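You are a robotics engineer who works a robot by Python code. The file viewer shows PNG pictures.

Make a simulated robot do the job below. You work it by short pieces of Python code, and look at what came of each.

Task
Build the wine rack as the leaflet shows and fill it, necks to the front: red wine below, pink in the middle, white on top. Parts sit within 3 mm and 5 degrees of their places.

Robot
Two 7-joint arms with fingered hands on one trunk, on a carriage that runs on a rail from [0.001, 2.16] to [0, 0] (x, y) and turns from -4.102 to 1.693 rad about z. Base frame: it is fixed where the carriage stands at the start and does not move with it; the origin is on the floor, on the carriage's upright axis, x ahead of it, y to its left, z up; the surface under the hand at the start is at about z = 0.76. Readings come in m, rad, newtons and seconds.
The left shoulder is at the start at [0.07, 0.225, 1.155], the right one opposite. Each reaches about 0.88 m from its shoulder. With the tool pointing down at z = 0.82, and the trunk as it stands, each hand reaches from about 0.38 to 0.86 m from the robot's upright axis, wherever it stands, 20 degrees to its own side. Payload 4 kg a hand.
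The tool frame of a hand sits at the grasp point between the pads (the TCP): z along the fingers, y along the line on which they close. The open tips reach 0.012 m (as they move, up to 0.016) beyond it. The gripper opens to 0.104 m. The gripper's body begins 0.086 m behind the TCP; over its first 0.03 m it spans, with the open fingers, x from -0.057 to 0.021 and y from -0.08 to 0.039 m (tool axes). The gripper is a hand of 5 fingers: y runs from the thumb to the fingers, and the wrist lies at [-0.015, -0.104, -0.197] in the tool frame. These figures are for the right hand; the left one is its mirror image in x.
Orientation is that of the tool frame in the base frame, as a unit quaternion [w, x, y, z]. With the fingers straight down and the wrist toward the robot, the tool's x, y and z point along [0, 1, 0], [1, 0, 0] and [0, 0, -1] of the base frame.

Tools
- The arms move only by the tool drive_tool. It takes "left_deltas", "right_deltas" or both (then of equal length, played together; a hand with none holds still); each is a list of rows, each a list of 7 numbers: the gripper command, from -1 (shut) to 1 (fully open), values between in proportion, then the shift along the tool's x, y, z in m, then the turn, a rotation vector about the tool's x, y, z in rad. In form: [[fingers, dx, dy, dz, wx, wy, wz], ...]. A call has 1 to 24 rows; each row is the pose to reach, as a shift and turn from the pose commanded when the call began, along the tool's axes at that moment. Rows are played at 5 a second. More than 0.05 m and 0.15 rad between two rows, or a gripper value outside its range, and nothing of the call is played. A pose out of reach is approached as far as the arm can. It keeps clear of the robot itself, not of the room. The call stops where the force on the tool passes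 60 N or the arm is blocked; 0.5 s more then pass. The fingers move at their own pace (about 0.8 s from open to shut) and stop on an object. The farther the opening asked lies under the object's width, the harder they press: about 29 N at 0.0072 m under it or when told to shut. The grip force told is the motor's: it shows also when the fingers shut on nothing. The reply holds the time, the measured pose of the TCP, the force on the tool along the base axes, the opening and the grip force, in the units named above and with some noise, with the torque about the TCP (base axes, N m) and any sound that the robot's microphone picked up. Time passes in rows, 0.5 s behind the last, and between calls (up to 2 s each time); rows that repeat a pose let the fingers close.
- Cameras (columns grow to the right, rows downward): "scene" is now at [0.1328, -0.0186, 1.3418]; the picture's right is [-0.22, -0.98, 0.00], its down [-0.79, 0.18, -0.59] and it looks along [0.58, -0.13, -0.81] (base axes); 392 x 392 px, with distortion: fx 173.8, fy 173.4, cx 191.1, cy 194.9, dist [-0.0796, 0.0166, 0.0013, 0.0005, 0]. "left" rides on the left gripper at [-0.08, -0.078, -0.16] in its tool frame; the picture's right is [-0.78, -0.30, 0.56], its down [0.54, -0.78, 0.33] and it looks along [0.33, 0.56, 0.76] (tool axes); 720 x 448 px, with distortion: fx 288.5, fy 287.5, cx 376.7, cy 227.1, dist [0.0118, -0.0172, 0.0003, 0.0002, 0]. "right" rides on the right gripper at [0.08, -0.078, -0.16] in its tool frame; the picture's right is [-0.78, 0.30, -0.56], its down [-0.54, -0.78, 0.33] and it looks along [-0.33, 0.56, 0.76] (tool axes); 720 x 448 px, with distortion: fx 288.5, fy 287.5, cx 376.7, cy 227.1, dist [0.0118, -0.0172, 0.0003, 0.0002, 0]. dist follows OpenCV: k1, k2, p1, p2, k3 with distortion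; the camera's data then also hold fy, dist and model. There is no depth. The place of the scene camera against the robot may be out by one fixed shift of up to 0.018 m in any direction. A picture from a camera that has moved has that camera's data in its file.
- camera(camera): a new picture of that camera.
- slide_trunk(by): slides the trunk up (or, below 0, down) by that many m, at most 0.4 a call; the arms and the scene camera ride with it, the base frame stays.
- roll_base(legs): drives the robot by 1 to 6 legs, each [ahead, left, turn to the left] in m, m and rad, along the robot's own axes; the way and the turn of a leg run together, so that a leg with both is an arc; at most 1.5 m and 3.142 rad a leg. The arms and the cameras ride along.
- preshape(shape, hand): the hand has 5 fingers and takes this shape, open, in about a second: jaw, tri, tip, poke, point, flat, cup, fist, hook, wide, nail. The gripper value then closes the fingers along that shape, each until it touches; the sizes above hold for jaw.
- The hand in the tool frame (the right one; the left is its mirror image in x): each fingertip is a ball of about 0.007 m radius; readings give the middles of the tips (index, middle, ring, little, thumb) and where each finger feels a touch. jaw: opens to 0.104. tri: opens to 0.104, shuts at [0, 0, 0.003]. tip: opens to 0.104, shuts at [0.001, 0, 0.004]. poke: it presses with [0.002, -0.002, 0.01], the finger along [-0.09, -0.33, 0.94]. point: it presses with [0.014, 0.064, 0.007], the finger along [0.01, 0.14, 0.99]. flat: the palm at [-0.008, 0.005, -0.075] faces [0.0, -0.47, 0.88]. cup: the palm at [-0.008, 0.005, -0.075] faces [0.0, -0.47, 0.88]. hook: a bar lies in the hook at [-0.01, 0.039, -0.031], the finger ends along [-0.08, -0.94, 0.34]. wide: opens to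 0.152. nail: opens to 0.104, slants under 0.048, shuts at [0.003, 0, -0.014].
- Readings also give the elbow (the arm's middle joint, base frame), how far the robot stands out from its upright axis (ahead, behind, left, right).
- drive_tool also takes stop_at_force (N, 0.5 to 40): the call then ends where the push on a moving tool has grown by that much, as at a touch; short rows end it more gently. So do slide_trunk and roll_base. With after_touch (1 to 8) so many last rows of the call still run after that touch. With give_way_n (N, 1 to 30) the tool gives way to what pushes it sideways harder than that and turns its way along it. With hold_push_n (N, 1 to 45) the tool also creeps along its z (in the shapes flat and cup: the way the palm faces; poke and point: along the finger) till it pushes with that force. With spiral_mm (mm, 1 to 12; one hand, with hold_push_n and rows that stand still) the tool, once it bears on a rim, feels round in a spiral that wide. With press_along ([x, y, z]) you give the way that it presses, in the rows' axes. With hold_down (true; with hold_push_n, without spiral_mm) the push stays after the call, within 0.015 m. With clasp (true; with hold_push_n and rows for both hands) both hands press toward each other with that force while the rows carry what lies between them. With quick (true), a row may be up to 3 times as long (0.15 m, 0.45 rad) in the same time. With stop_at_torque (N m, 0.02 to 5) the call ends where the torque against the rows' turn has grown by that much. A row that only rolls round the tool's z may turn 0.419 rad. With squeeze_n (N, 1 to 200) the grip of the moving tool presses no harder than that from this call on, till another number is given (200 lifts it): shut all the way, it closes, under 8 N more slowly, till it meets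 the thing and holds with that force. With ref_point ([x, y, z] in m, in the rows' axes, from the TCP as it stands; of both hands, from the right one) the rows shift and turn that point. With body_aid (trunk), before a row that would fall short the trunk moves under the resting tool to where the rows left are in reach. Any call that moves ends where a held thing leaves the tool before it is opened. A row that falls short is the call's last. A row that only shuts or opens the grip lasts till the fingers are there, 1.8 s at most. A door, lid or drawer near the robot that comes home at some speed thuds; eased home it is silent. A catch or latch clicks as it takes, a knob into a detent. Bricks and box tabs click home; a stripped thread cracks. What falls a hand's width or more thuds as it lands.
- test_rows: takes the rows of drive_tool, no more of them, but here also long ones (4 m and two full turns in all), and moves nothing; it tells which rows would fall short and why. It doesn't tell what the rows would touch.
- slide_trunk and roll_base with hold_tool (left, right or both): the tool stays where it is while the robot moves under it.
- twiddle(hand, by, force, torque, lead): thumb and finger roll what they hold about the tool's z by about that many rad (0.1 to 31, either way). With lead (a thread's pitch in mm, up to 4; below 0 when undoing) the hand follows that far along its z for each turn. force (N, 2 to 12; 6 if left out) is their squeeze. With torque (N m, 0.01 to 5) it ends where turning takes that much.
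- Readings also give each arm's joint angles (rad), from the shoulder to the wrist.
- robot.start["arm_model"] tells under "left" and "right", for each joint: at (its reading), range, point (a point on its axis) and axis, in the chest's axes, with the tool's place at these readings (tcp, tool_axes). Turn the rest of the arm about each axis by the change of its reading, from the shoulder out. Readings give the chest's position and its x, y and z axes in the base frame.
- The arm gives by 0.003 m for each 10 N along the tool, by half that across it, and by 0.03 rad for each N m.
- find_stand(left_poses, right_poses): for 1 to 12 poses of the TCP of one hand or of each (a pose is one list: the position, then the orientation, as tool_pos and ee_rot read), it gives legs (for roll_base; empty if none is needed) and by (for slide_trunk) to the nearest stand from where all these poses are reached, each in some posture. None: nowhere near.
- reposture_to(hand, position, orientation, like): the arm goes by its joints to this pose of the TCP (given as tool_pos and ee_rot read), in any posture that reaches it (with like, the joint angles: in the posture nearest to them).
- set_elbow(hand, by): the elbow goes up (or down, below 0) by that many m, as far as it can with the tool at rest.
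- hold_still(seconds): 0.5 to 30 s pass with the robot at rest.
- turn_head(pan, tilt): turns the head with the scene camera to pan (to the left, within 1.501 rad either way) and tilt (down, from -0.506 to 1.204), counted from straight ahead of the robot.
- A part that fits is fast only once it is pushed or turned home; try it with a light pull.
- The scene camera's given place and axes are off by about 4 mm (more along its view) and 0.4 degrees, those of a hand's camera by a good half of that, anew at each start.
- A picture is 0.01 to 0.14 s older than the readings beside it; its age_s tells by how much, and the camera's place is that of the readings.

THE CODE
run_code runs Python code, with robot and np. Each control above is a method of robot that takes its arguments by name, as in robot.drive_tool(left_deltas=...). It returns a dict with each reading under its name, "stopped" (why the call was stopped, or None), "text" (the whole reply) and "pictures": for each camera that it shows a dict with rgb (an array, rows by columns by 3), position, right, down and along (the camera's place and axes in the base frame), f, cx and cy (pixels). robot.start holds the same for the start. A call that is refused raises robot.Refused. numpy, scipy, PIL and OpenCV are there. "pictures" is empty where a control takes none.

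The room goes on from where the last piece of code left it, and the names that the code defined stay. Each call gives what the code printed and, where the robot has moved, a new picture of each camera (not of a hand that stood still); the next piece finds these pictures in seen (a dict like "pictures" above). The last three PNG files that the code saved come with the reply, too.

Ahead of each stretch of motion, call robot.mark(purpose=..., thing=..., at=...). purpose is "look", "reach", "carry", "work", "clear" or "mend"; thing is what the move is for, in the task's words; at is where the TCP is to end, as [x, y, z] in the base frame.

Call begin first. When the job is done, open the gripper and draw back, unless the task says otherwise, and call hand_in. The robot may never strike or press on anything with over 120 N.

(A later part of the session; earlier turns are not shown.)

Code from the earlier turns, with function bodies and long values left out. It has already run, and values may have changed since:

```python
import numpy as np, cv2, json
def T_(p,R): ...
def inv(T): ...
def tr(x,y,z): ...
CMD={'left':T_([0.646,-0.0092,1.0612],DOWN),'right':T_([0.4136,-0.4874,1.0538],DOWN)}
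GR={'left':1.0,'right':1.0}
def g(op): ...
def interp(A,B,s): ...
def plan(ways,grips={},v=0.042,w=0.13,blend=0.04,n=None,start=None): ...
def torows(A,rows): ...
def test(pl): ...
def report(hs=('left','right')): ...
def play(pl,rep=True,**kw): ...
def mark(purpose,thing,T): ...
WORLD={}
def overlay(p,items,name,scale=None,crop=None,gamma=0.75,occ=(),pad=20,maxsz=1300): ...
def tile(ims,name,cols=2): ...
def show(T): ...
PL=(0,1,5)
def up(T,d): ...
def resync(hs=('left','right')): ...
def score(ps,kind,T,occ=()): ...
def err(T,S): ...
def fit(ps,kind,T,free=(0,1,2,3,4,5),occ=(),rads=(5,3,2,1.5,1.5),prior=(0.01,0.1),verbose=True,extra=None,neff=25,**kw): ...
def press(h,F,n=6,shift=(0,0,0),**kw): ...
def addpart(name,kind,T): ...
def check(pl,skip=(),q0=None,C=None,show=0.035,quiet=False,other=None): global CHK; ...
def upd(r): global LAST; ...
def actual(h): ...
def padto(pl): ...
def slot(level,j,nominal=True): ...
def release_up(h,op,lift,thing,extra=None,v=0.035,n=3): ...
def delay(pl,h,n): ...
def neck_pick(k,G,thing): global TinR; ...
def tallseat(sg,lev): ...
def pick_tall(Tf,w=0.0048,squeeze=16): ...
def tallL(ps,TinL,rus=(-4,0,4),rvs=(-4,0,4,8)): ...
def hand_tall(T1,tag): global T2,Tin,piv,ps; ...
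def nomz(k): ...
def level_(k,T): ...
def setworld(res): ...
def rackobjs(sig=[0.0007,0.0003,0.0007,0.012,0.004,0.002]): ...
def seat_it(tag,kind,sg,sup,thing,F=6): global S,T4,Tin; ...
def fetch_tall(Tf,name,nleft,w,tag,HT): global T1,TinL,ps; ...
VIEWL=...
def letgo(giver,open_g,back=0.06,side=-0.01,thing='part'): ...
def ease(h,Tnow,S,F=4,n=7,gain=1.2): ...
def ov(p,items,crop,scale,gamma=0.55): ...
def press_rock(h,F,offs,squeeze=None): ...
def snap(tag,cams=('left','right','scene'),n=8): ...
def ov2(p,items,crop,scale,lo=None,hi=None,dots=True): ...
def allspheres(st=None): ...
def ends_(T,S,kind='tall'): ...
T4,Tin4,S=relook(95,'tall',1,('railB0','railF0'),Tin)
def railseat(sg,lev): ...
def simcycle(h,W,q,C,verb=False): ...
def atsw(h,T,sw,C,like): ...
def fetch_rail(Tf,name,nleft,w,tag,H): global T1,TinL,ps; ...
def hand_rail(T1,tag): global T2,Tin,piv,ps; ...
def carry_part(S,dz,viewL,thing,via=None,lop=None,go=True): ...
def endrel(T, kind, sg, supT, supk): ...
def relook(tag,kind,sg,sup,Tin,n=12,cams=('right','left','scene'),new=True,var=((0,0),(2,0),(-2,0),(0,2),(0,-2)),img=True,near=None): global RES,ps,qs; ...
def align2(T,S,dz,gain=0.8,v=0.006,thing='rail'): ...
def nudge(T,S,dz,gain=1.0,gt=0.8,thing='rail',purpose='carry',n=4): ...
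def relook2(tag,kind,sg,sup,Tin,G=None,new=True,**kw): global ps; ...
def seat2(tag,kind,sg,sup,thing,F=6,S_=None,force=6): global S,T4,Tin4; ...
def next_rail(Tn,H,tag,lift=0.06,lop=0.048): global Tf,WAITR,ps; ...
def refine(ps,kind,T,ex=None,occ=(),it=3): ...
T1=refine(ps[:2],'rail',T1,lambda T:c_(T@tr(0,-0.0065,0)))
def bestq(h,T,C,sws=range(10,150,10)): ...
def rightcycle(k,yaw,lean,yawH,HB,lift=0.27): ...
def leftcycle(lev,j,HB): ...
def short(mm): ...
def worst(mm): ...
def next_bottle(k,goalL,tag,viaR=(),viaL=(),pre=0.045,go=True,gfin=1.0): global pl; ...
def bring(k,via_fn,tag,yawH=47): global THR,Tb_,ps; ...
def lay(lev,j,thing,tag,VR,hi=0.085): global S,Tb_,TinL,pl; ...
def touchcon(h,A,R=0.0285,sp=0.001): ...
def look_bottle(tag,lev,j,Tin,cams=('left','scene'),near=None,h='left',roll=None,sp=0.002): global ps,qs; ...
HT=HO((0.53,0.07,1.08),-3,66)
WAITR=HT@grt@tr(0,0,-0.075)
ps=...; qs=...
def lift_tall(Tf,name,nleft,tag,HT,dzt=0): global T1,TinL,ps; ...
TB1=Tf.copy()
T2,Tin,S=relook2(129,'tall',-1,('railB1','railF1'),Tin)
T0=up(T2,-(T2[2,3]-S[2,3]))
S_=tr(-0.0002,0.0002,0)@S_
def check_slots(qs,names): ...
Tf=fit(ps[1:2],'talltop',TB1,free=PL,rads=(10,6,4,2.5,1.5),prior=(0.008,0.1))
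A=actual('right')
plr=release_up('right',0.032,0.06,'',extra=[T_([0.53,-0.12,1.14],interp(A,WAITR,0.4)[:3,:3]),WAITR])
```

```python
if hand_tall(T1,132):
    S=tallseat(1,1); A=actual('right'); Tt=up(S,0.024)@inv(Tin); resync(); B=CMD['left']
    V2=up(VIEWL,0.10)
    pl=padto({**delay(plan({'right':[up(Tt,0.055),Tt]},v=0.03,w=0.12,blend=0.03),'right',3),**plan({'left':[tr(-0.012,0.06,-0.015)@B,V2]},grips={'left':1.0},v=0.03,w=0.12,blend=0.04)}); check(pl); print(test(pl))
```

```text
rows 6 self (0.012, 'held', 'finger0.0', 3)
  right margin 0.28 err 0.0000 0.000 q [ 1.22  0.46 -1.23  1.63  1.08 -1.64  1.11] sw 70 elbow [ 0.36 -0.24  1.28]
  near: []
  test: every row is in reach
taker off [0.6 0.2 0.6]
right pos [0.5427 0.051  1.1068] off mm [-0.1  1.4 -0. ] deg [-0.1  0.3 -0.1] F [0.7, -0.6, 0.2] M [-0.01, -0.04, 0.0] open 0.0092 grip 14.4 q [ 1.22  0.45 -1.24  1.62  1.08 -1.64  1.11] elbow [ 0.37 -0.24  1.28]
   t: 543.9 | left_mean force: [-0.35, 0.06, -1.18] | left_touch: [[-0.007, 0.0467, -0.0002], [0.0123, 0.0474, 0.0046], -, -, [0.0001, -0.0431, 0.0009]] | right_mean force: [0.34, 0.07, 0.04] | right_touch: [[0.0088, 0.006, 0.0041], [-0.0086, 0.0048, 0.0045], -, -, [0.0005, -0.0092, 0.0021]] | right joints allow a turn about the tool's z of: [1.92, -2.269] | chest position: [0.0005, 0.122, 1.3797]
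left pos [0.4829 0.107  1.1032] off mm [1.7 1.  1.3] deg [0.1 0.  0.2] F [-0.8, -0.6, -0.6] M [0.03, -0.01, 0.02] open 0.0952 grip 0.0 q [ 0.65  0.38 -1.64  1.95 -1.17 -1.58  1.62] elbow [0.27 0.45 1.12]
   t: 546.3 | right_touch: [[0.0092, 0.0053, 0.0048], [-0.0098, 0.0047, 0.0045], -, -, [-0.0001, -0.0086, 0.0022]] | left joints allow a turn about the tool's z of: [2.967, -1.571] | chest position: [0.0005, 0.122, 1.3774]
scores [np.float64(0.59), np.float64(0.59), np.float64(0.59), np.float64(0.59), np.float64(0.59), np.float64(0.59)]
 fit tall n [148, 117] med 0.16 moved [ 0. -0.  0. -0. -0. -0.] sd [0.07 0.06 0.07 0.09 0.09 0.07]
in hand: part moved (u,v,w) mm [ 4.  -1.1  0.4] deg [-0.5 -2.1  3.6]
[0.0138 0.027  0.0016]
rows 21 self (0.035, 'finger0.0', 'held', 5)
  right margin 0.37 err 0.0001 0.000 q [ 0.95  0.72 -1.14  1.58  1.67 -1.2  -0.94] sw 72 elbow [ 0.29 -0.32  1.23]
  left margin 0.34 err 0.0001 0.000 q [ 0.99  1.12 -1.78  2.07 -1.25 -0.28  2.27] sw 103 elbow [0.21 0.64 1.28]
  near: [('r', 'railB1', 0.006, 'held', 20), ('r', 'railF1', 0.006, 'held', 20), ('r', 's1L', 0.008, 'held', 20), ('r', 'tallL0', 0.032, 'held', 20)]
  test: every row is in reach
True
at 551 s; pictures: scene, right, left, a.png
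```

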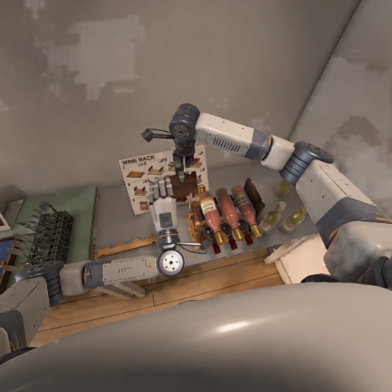

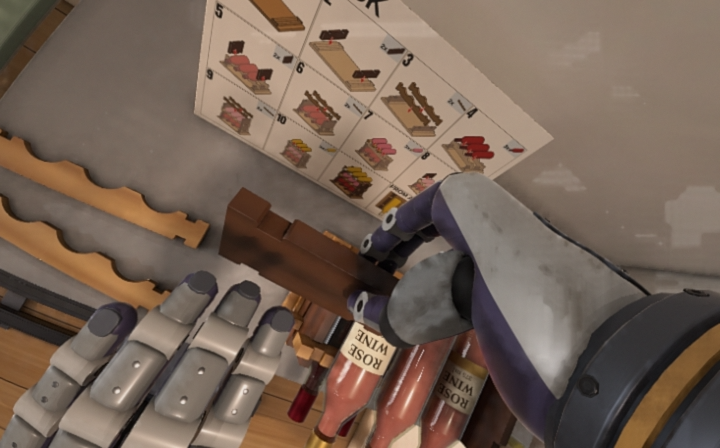

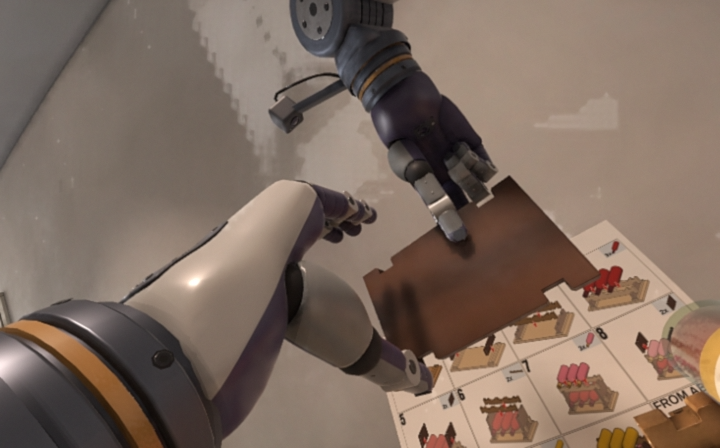

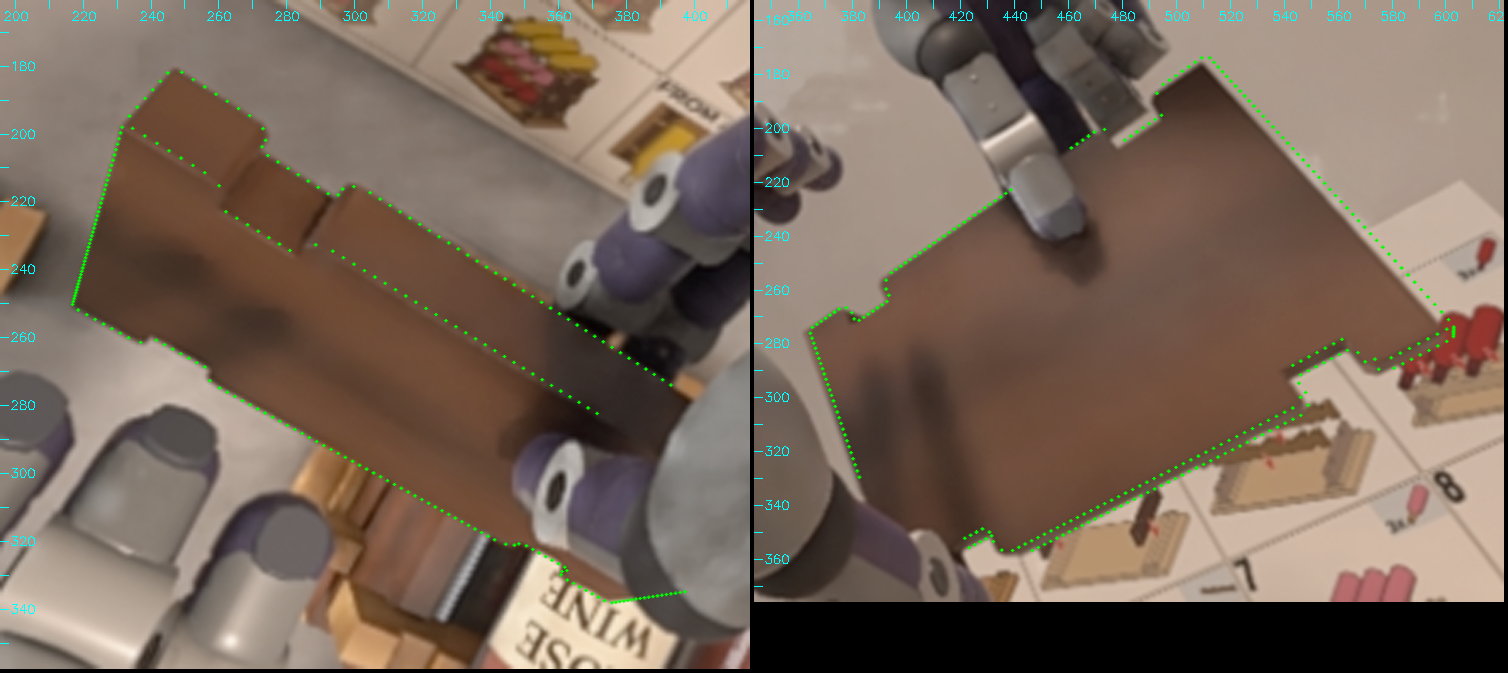

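```python
Tt=tr(0,0.002,0)@up(S,0.026)@inv(Tin)
pl=padto({**delay(plan({'right':[tr(0,0.004,0.055)@Tt,Tt]},v=0.03,w=0.12,blend=0.03),'right',3),**plan({'left':[tr(-0.012,0.06,-0.015)@B,V2]},grips={'left':1.0},v=0.03,w=0.12,blend=0.04)})
mark('carry','tall side',Tt)
if play(pl):
    T2,Tin,S=relook2(133,'tall',1,('railB1','railF1'),Tin)
    it=[('tall',T2),WORLD['railB1'],WORLD['railF1']]
    tile([ov2(qs[0],it,(180,175,300,295),7,dots=False),ov2(qs[0],it,(180,175,300,295),7)],'b.png')
```

```text
right pos [ 0.5007 -0.0032  1.0276] off mm [-3.2  0.3  2.4] deg [ 0.3 -0.1  0. ] F [0.0, 0.3, -0.2] M [-0.02, -0.04, -0.02] open 0.0086 grip 13.9 q [ 0.94  0.72 -1.12  1.6   1.66 -1.2  -0.93] elbow [ 0.29 -0.32  1.23]
left pos [0.4504 0.2301 1.0185] off mm [ 0.4  0.1 -1.5] deg [-0.1 -0.3 -0.4] F [-0.1, -0.5, 0.0] M [-0.01, -0.03, -0.02] open 0.0952 grip 0.2 q [ 0.98  1.12 -1.78  2.06 -1.29 -0.28  2.31] elbow [0.21 0.64 1.28]
   t: 555.4 | right_touch: [[0.0083, 0.0064, 0.0041], [-0.0088, 0.0054, 0.0039], -, -, [0.002, -0.0089, 0.0026]] | left joints allow a turn about the tool's z of: [0.0, -2.793] | right joints allow a turn about the tool's z of: [3.316, -2.443] | chest position: [0.0003, 0.1222, 1.3774]
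pre [0.63, 0.63, 0.63, 0.63, 0.63]
 in hand [ 0.2 -0.7  1.1] [-0.   0.4  0.6]
[0.62 0.67 0.64] [[-4.5, 1.9, 27.5], [-3.2, -0.7, 25.8]] [ 0.3 -0.5  1.5]
[0.62 0.66 0.64] [[-4.6, 2.0, 27.6], [-3.3, -0.7, 25.8]] [ 0.3 -0.6  1.5]
best ('railB1', 'railF1') [[-4.5, 1.9, 27.5], [-3.2, -0.7, 25.8]]
part - seat: mm [-4.2  0.4 26.7] deg [ 0.3  -0.54  1.46]
 moved in hand [0.1 0.4 0.2] [ 0.1  0.  -0.1]
at 558 s; pictures: scene, right, left, a.png, b.png
```

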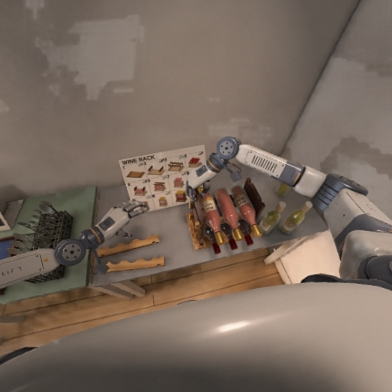

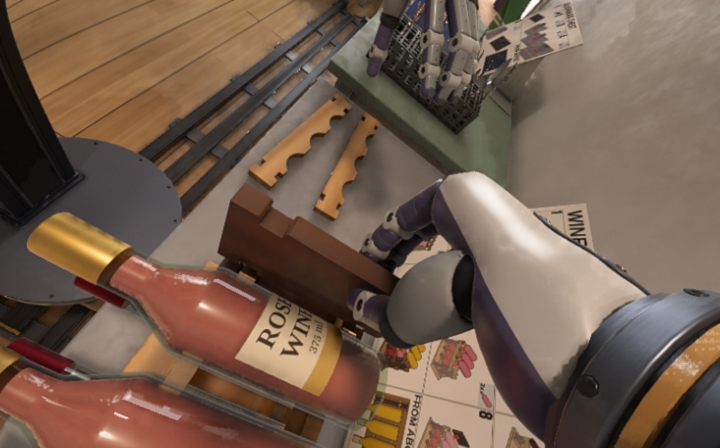

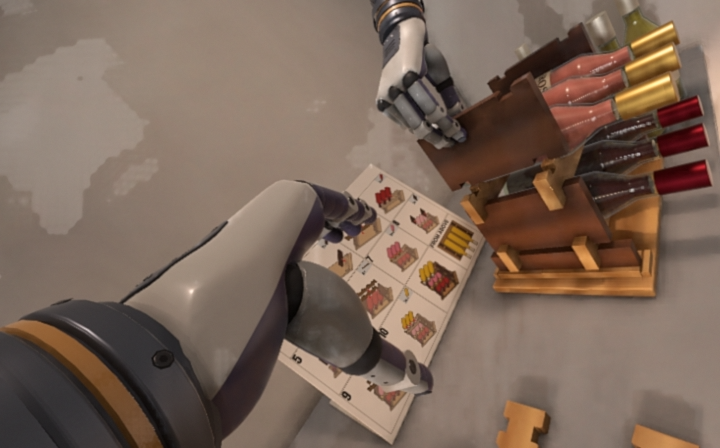

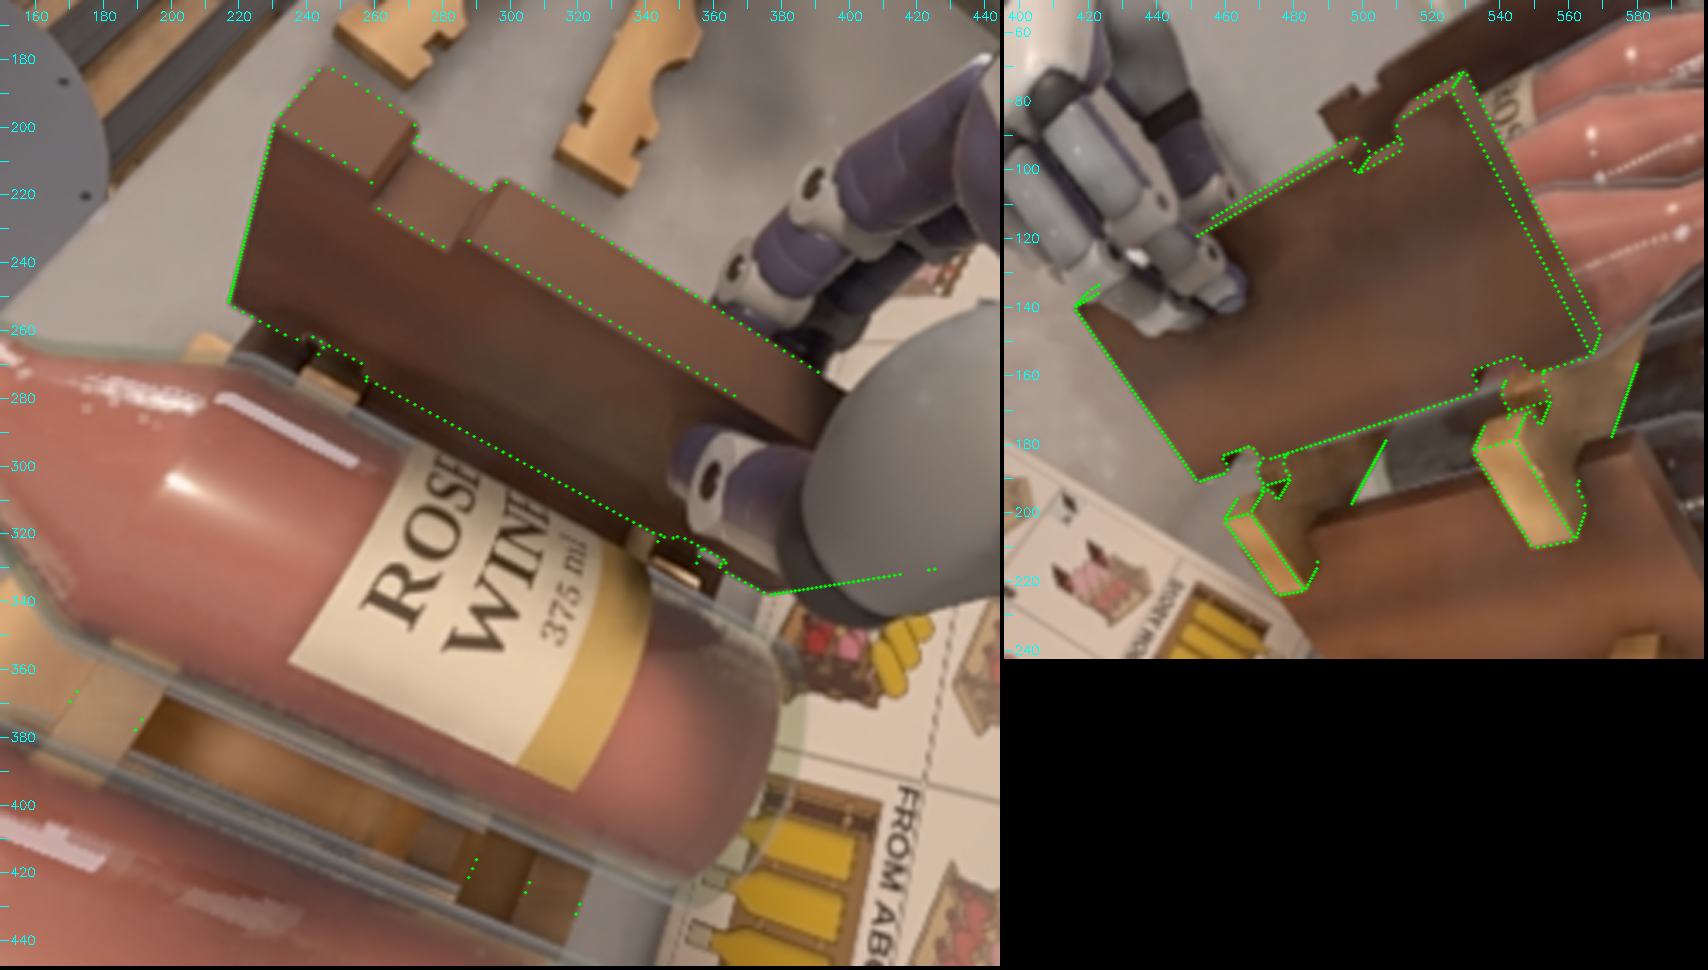

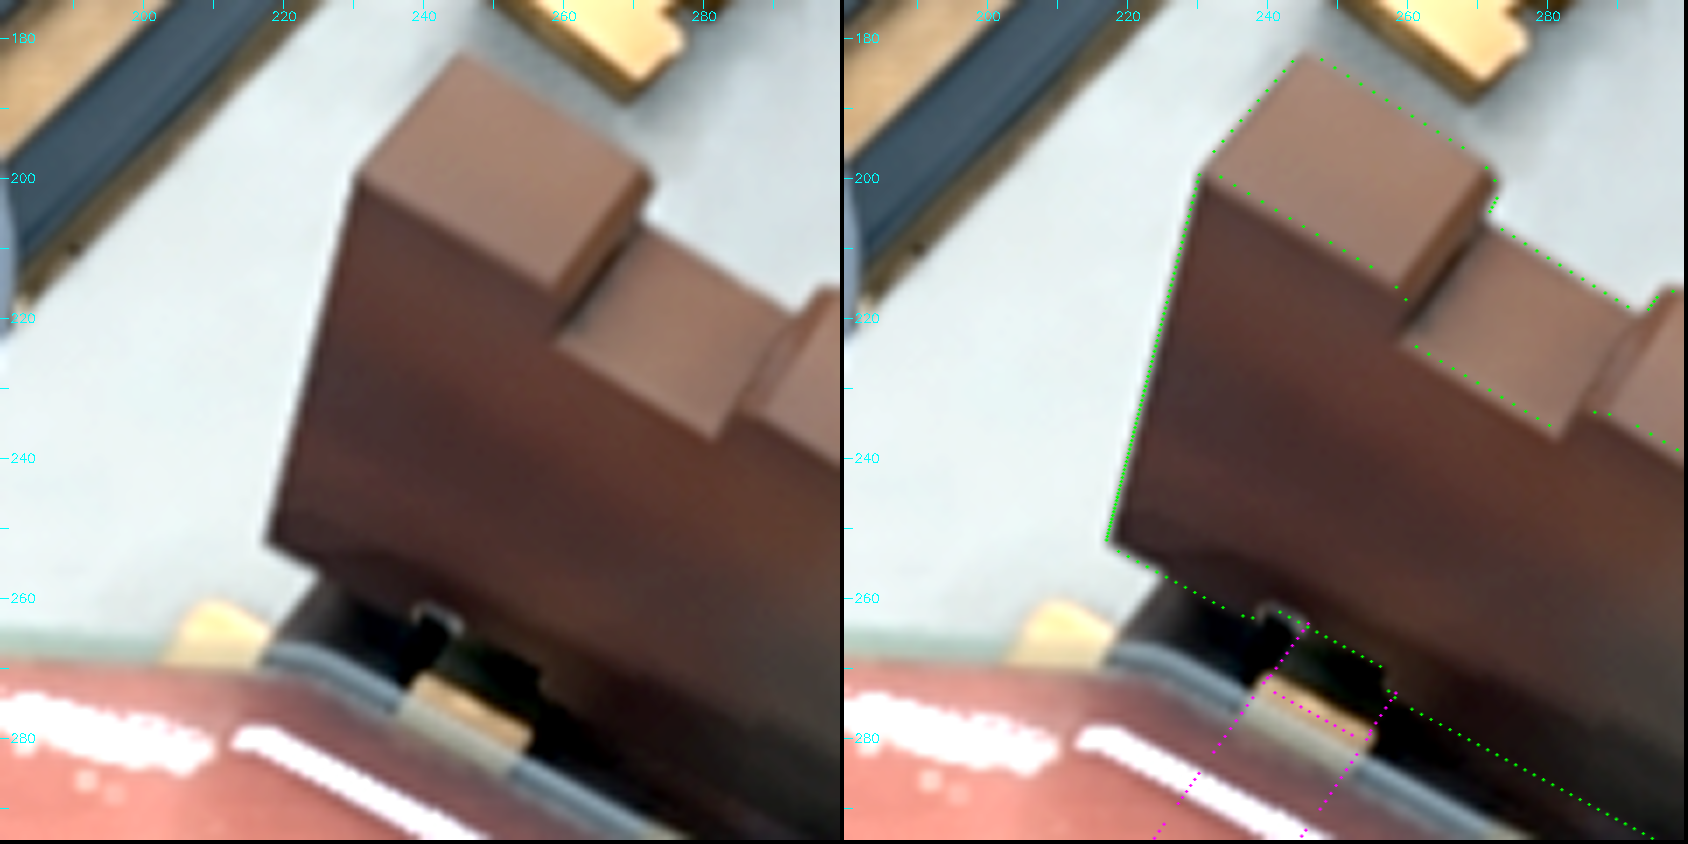

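```python
nudge(T2,S,0.018,gt=0.8,thing='tall side',n=5)
T2,Tin,S=relook2(134,'tall',1,('railB1','railF1'),Tin)
```

```text
right pos [ 0.5073 -0.0052  1.0167] off mm [ 2.8 -0.5 -0.6] deg [-0.  -0.   0.6] F [-0.9, -0.1, -0.1] M [0.01, -0.04, 0.01] open 0.0082 grip 13.8 q [ 0.93  0.7  -1.12  1.56  1.66 -1.2  -0.94] elbow [ 0.29 -0.31  1.22]
   t: 559.5 | right_touch: [[0.0092, 0.005, 0.0035], [-0.008, 0.0055, 0.0033], -, -, [0.0001, -0.0076, 0.0035]] | right joints allow a turn about the tool's z of: [3.491, -2.269] | chest position: [0.0003, 0.1221, 1.3773]
pre [0.74, 0.74, 0.74, 0.74, 0.67]
 in hand [0.3 1.1 0.3] [-0.2  3.  -0.3]
[0.72 0.61 0.69] [[0.9, 1.9, 17.0], [2.5, -3.7, 16.7]] [-0.3  0.3  3.2]
[0.72 0.61 0.69] [[0.9, 1.9, 17.0], [2.5, -3.7, 16.8]] [-0.3  0.3  3.2]
best ('railB1', 'railF1') [[0.9, 1.9, 17.0], [2.5, -3.7, 16.7]]
part - seat: mm [ 1.9 -0.7 16.9] deg [-0.29  0.26  3.23]
 moved in hand [-0.1 -0.9 -0.3] [-0.1 -0.2  0.1]
at 562 s; pictures: scene, right, a.png
```

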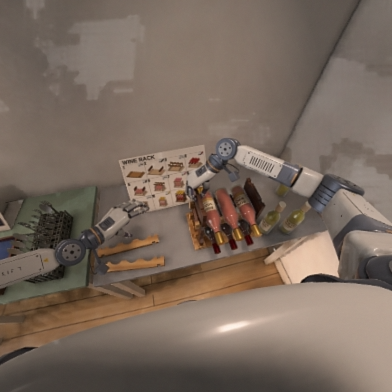

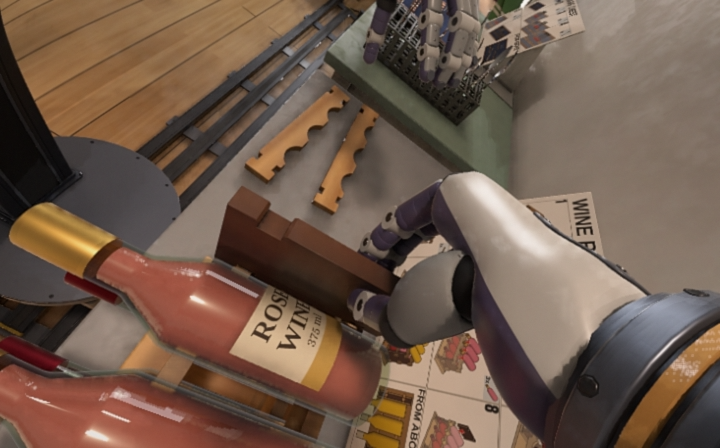

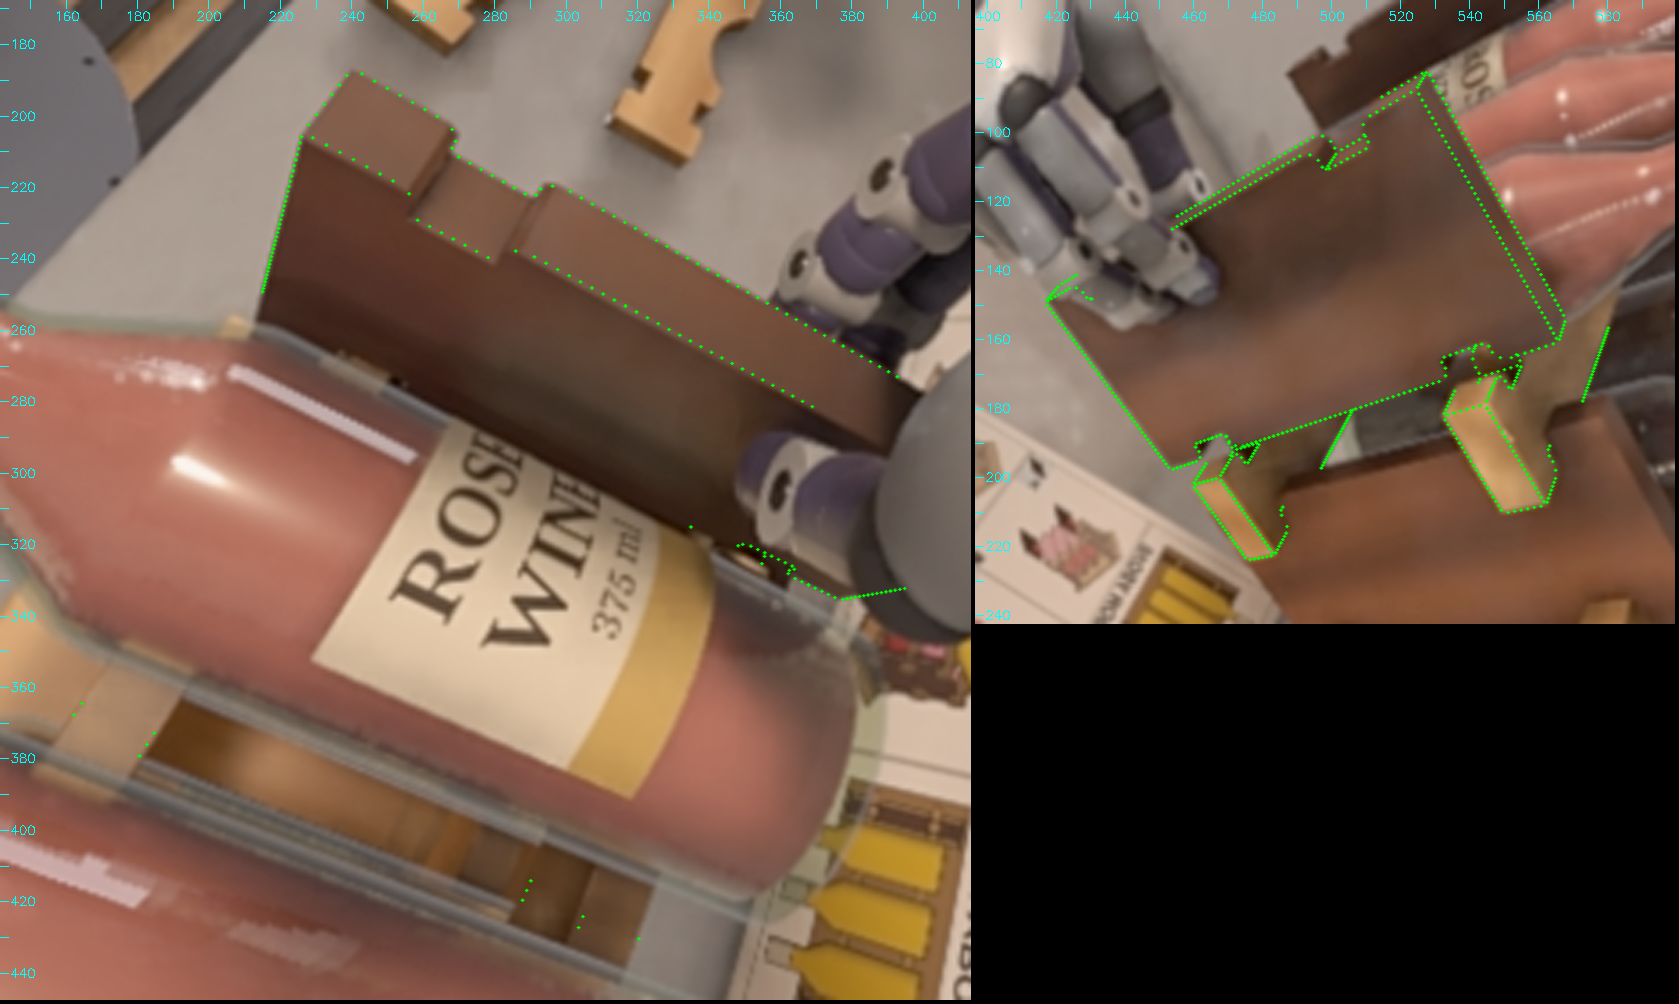

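```python
nudge(T2,S,0.018,gt=0.6,thing='tall side',n=5)
T2,Tin,S=relook2(135,'tall',1,('railB1','railF1'),Tin)
```

```text
right pos [ 0.507  -0.0056  1.019 ] off mm [ 0.3 -0.1  1.6] deg [ 0.3  0.1 -0.1] F [1.0, 0.2, -0.6] M [0.04, -0.04, -0.02] open 0.0082 grip 14.1 q [ 0.93  0.73 -1.13  1.59  1.65 -1.14 -0.88] elbow [ 0.28 -0.32  1.23]
   t: 563.8 | right_touch: [[0.0092, 0.0064, 0.004], [-0.0081, 0.0049, 0.0029], -, -, [0.0007, -0.0084, 0.0023]] | right joints allow a turn about the tool's z of: [3.316, -2.443] | chest position: [0.0014, 0.1211, 1.3781]
pre [0.68, 0.68, 0.68, 0.68, 0.68]
 in hand [-0.7  1.   0. ] [ 0.1 -2.4  0.3]
[0.68 0.67 0.63] [[-0.6, -1.5, 19.0], [1.2, 3.1, 17.3]] [-0.1 -0.3 -2.7]
[0.68 0.67 0.63] [[-0.6, -1.5, 19.0], [1.1, 3.1, 17.3]] [-0.  -0.3 -2.7]
best ('railB1', 'railF1') [[-0.6, -1.5, 19.0], [1.2, 3.1, 17.3]]
part - seat: mm [ 0.1  0.8 18.2] deg [-0.05 -0.34 -2.67]
 moved in hand [-0.2 -1.2 -0.3] [-0.4 -0.3  0.2]
at 567 s; pictures: scene, right, a.png
```

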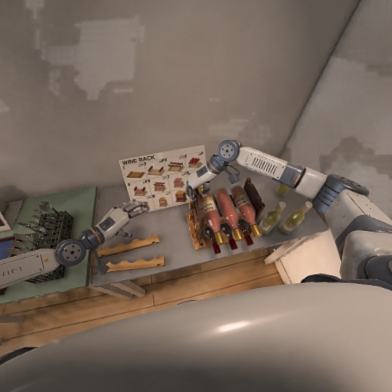

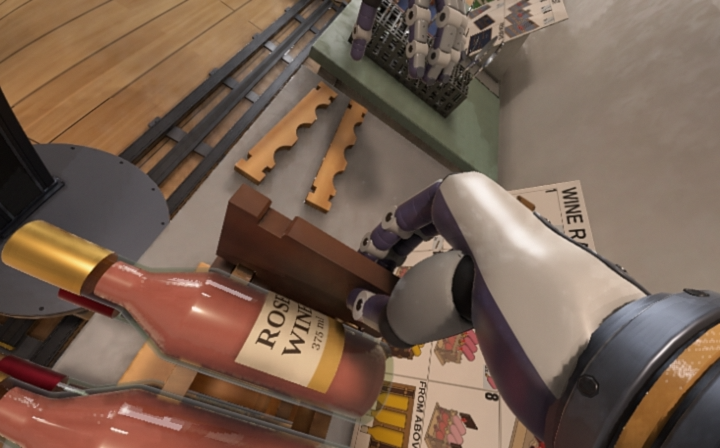

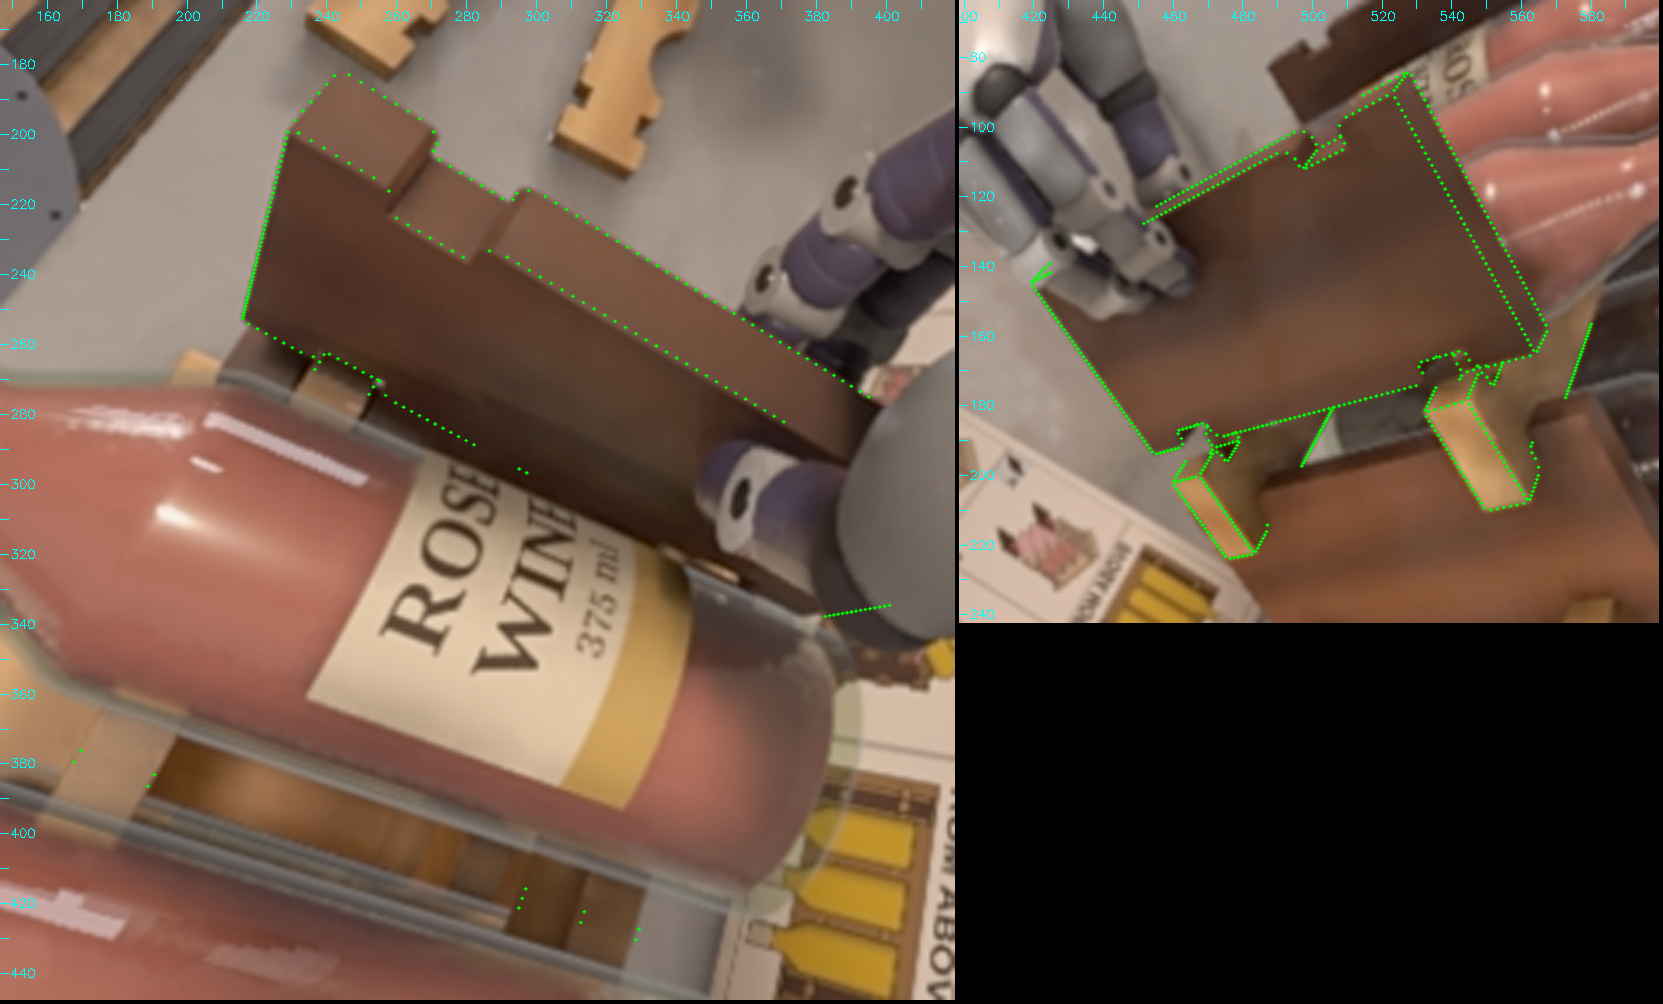

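```python
Tfree=Tin.copy()
A=ps[0]['tool']['right']; CMD['right']=A; d0=T2[2,3]-S[2,3]; T0=up(T2,-d0); Sg=S.copy(); Sg[:3,3]=T0[:3,3]*0.25+S[:3,3]*0.75; mark('carry','tall side',up(Sg,0.012)@inv(T2)@A)
play({'right':[(up(interp(T0,Sg,s),z)@inv(T2)@A,-1) for s,z in((0.35,d0),(0.75,d0),(1,d0),(1,0.017),(1,0.0148),(1,0.0125))]})
T2,Tin,S=relook2(136,'tall',1,('railB1','railF1'),Tin)
```

```text
right pos [ 0.5057 -0.0049  1.0121] off mm [-1.  -0.1  0.2] deg [ 0.1 -0.6 -0.4] F [-0.1, 0.8, -0.3] M [0.01, -0.03, -0.03] open 0.0082 grip 14.0 q [ 0.92  0.72 -1.14  1.56  1.66 -1.16 -0.93] elbow [ 0.28 -0.31  1.22]
   t: 568.5 | right_touch: [[0.0089, 0.0048, 0.0033], [-0.0084, 0.0056, 0.0037], -, -, [0.0004, -0.0091, 0.0022]] | right joints allow a turn about the tool's z of: [3.491, -2.269] | chest position: [0.0014, 0.1212, 1.3781]
pre [0.75, 0.75, 0.75, 0.75, 0.73]
 in hand [1.  2.  0.7] [ 0.9  1.3 -0.5]
[0.73 0.65 0.53] [[-1.1, 2.0, 13.0], [1.1, 0.4, 11.5]] [ 0.3 -0.2  0.9]
[0.73 0.65 0.53] [[-1.1, 2.0, 13.0], [1.1, 0.4, 11.5]] [ 0.4 -0.1  0.9]
best ('railB1', 'railF1') [[-1.1, 2.0, 13.0], [1.1, 0.4, 11.5]]
part - seat: mm [-0.1  1.  12.2] deg [ 0.37 -0.15  0.91]
 moved in hand [-0.2 -1.6 -0.4] [-0.5 -0.3  0.2]
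at 571 s; pictures: scene, right, a.png
```

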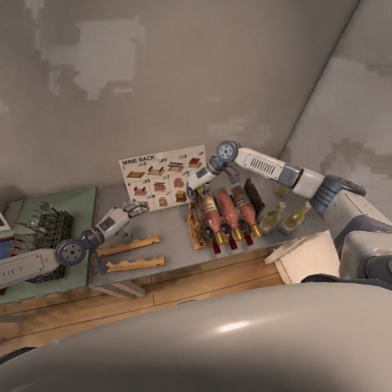

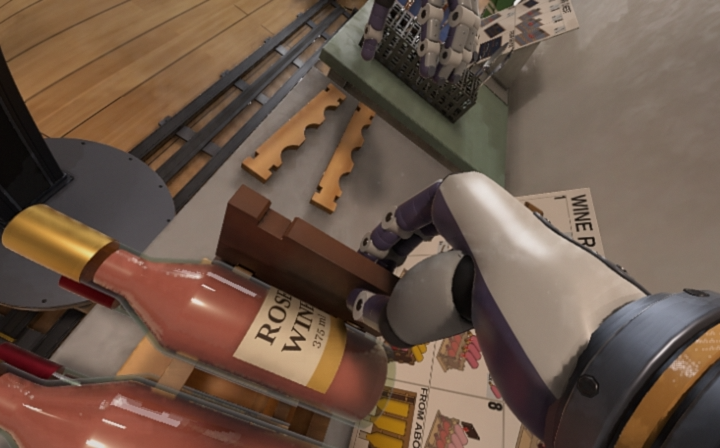

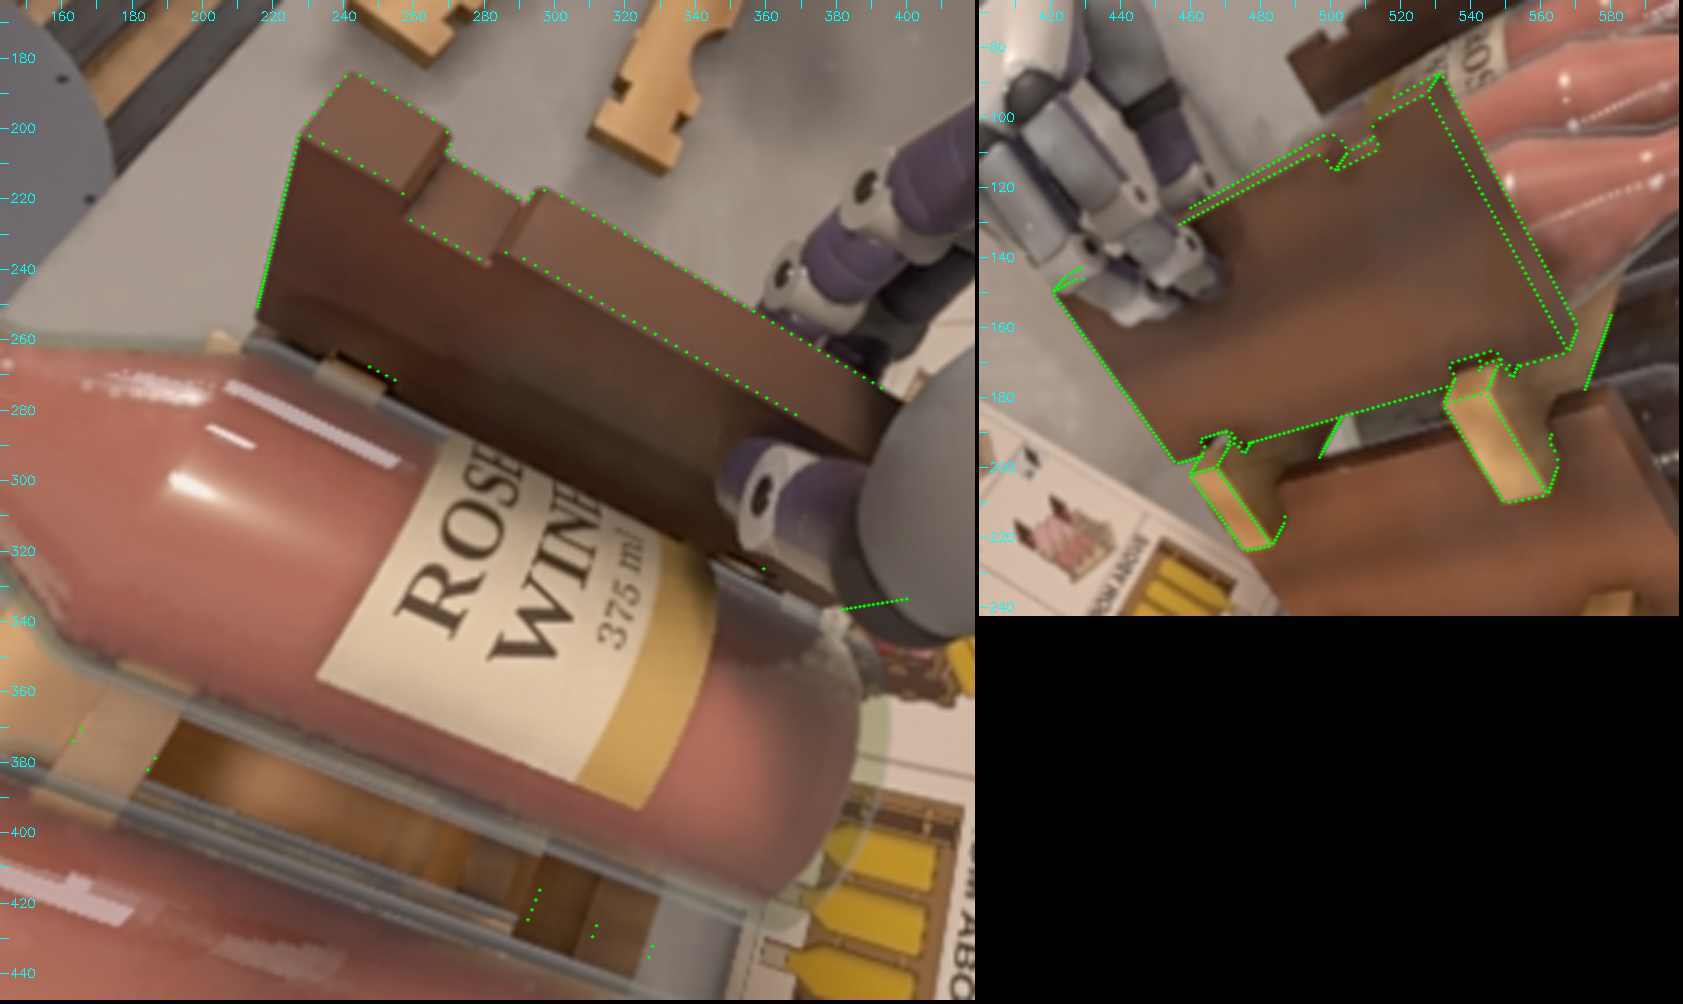

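```python
T0=up(T2,-(T2[2,3]-S[2,3])); S_=interp(T0,S,0.55); S_[:3,3]=S[:3,3]+[0,-0.0003,0]; print(endrel(S_,'tall',1,[RES['railB1'],RES['railF1']],'rail').round(1))
def seat3(tag,kind,sg,sup,thing,S_,F=6,force=5,hover=2):
    global T4,Tin4,S
    mark('carry',thing,S_@inv(Tin)); A=actual('right'); A0=ps[0]['tool']['right']; dz=T2[2,3]-S_[2,3]; CMD['right']=A; Ti=inv(T2)@interp(A,A0,0.5); CMD['right']=interp(A,A0,0.5)
    zs=[dz]*(hover-1)+list(np.linspace(dz-0.0003,-0.003,int(np.ceil((dz+0.003)/0.002))+1))
    rows=[(up(S_,z)@Ti,GR['right']) for z in zs]
    r=robot.drive_tool(right_deltas=torows(CMD['right'],rows),stop_at_force=force); upd(r); A2=actual('right'); CMD['right']=A2; report(('right',))
    T3=A2@inv(Ti); err(T3,S)
    if T3[2,3]-S[2,3]<0.0035:
        mark('work',thing,actual('right')); press('right',F,n=5)
    T4,Tin4,S=relook2(tag,kind,sg,sup,Tin)
seat3(137,'tall',1,('railB1','railF1'),'tall side',S_)
```

```text
[[-1.   0.2  0.7]
 [ 1.1 -0.6 -0.7]]
right pos [ 0.5055 -0.0059  0.9991] off mm [-0.1  0.1 -0.4] deg [0.1 0.  0. ] F [-0.1, 0.8, 3.5] M [0.03, 0.01, 0.03] open 0.0082 grip 14.3 q [ 0.91  0.7  -1.14  1.54  1.66 -1.16 -0.95] elbow [ 0.29 -0.31  1.22]
   t: 573.9 | right_touch: [[0.0089, 0.0057, 0.0038], [-0.0089, 0.0053, 0.004], -, -, [0.0006, -0.0096, 0.0029]] | right joints allow a turn about the tool's z of: [3.491, -2.269] | chest position: [0.0009, 0.1215, 1.3782]
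part - seat: mm [-1.3 -0.6  0.7] deg [0.12 0.38 0.94]
stopped: None | moved mm [-0.   0.4 -0.3]
right pos [ 0.5055 -0.0055  0.9988] off mm [-0.2  0.1 -0.4] deg [ 0.1 -0.   0. ] F [1.3, 0.2, 6.2] M [0.03, 0.01, 0.01] open 0.0083 grip 13.5 q [ 0.91  0.7  -1.14  1.54  1.66 -1.16 -0.96] elbow [ 0.28 -0.31  1.22]
   t: 575.2 | left_mean force: [0.31, -0.14, 0.11] | right_mean force: [0.13, 0.94, 5.09] | right_touch: [[0.0088, 0.007, 0.0042], [-0.0078, 0.005, 0.0042], -, -, [0.0011, -0.0074, 0.0029]] | right joints allow a turn about the tool's z of: [3.491, -2.269] | chest position: [-0.0018, 0.1223, 1.3781]
pre [0.83, 0.83, 0.83, 0.83, 0.83]
 in hand [-0.4  2.3 -1.1] [ 2.7  0.9 -0.4]
[0.75 0.52 0.5 ] [[-2.1, 2.7, 1.4], [-0.4, 0.9, 1.2]] [1.7 0.3 1. ]
[0.77 0.5  0.49] [[-2.3, 3.2, 1.6], [-0.6, 1.4, 1.6]] [2.2 0.4 1.1]
best ('railB1', 'railF1') [[-2.1, 2.7, 1.4], [-0.4, 0.9, 1.2]]
part - seat: mm [-1.1  0.7  1.3] deg [1.73 0.26 1.01]
 moved in hand [-0.1 -1.4  0.2] [-1.1 -0.4  0.4]
at 578 s; pictures: scene, right, a.png
```

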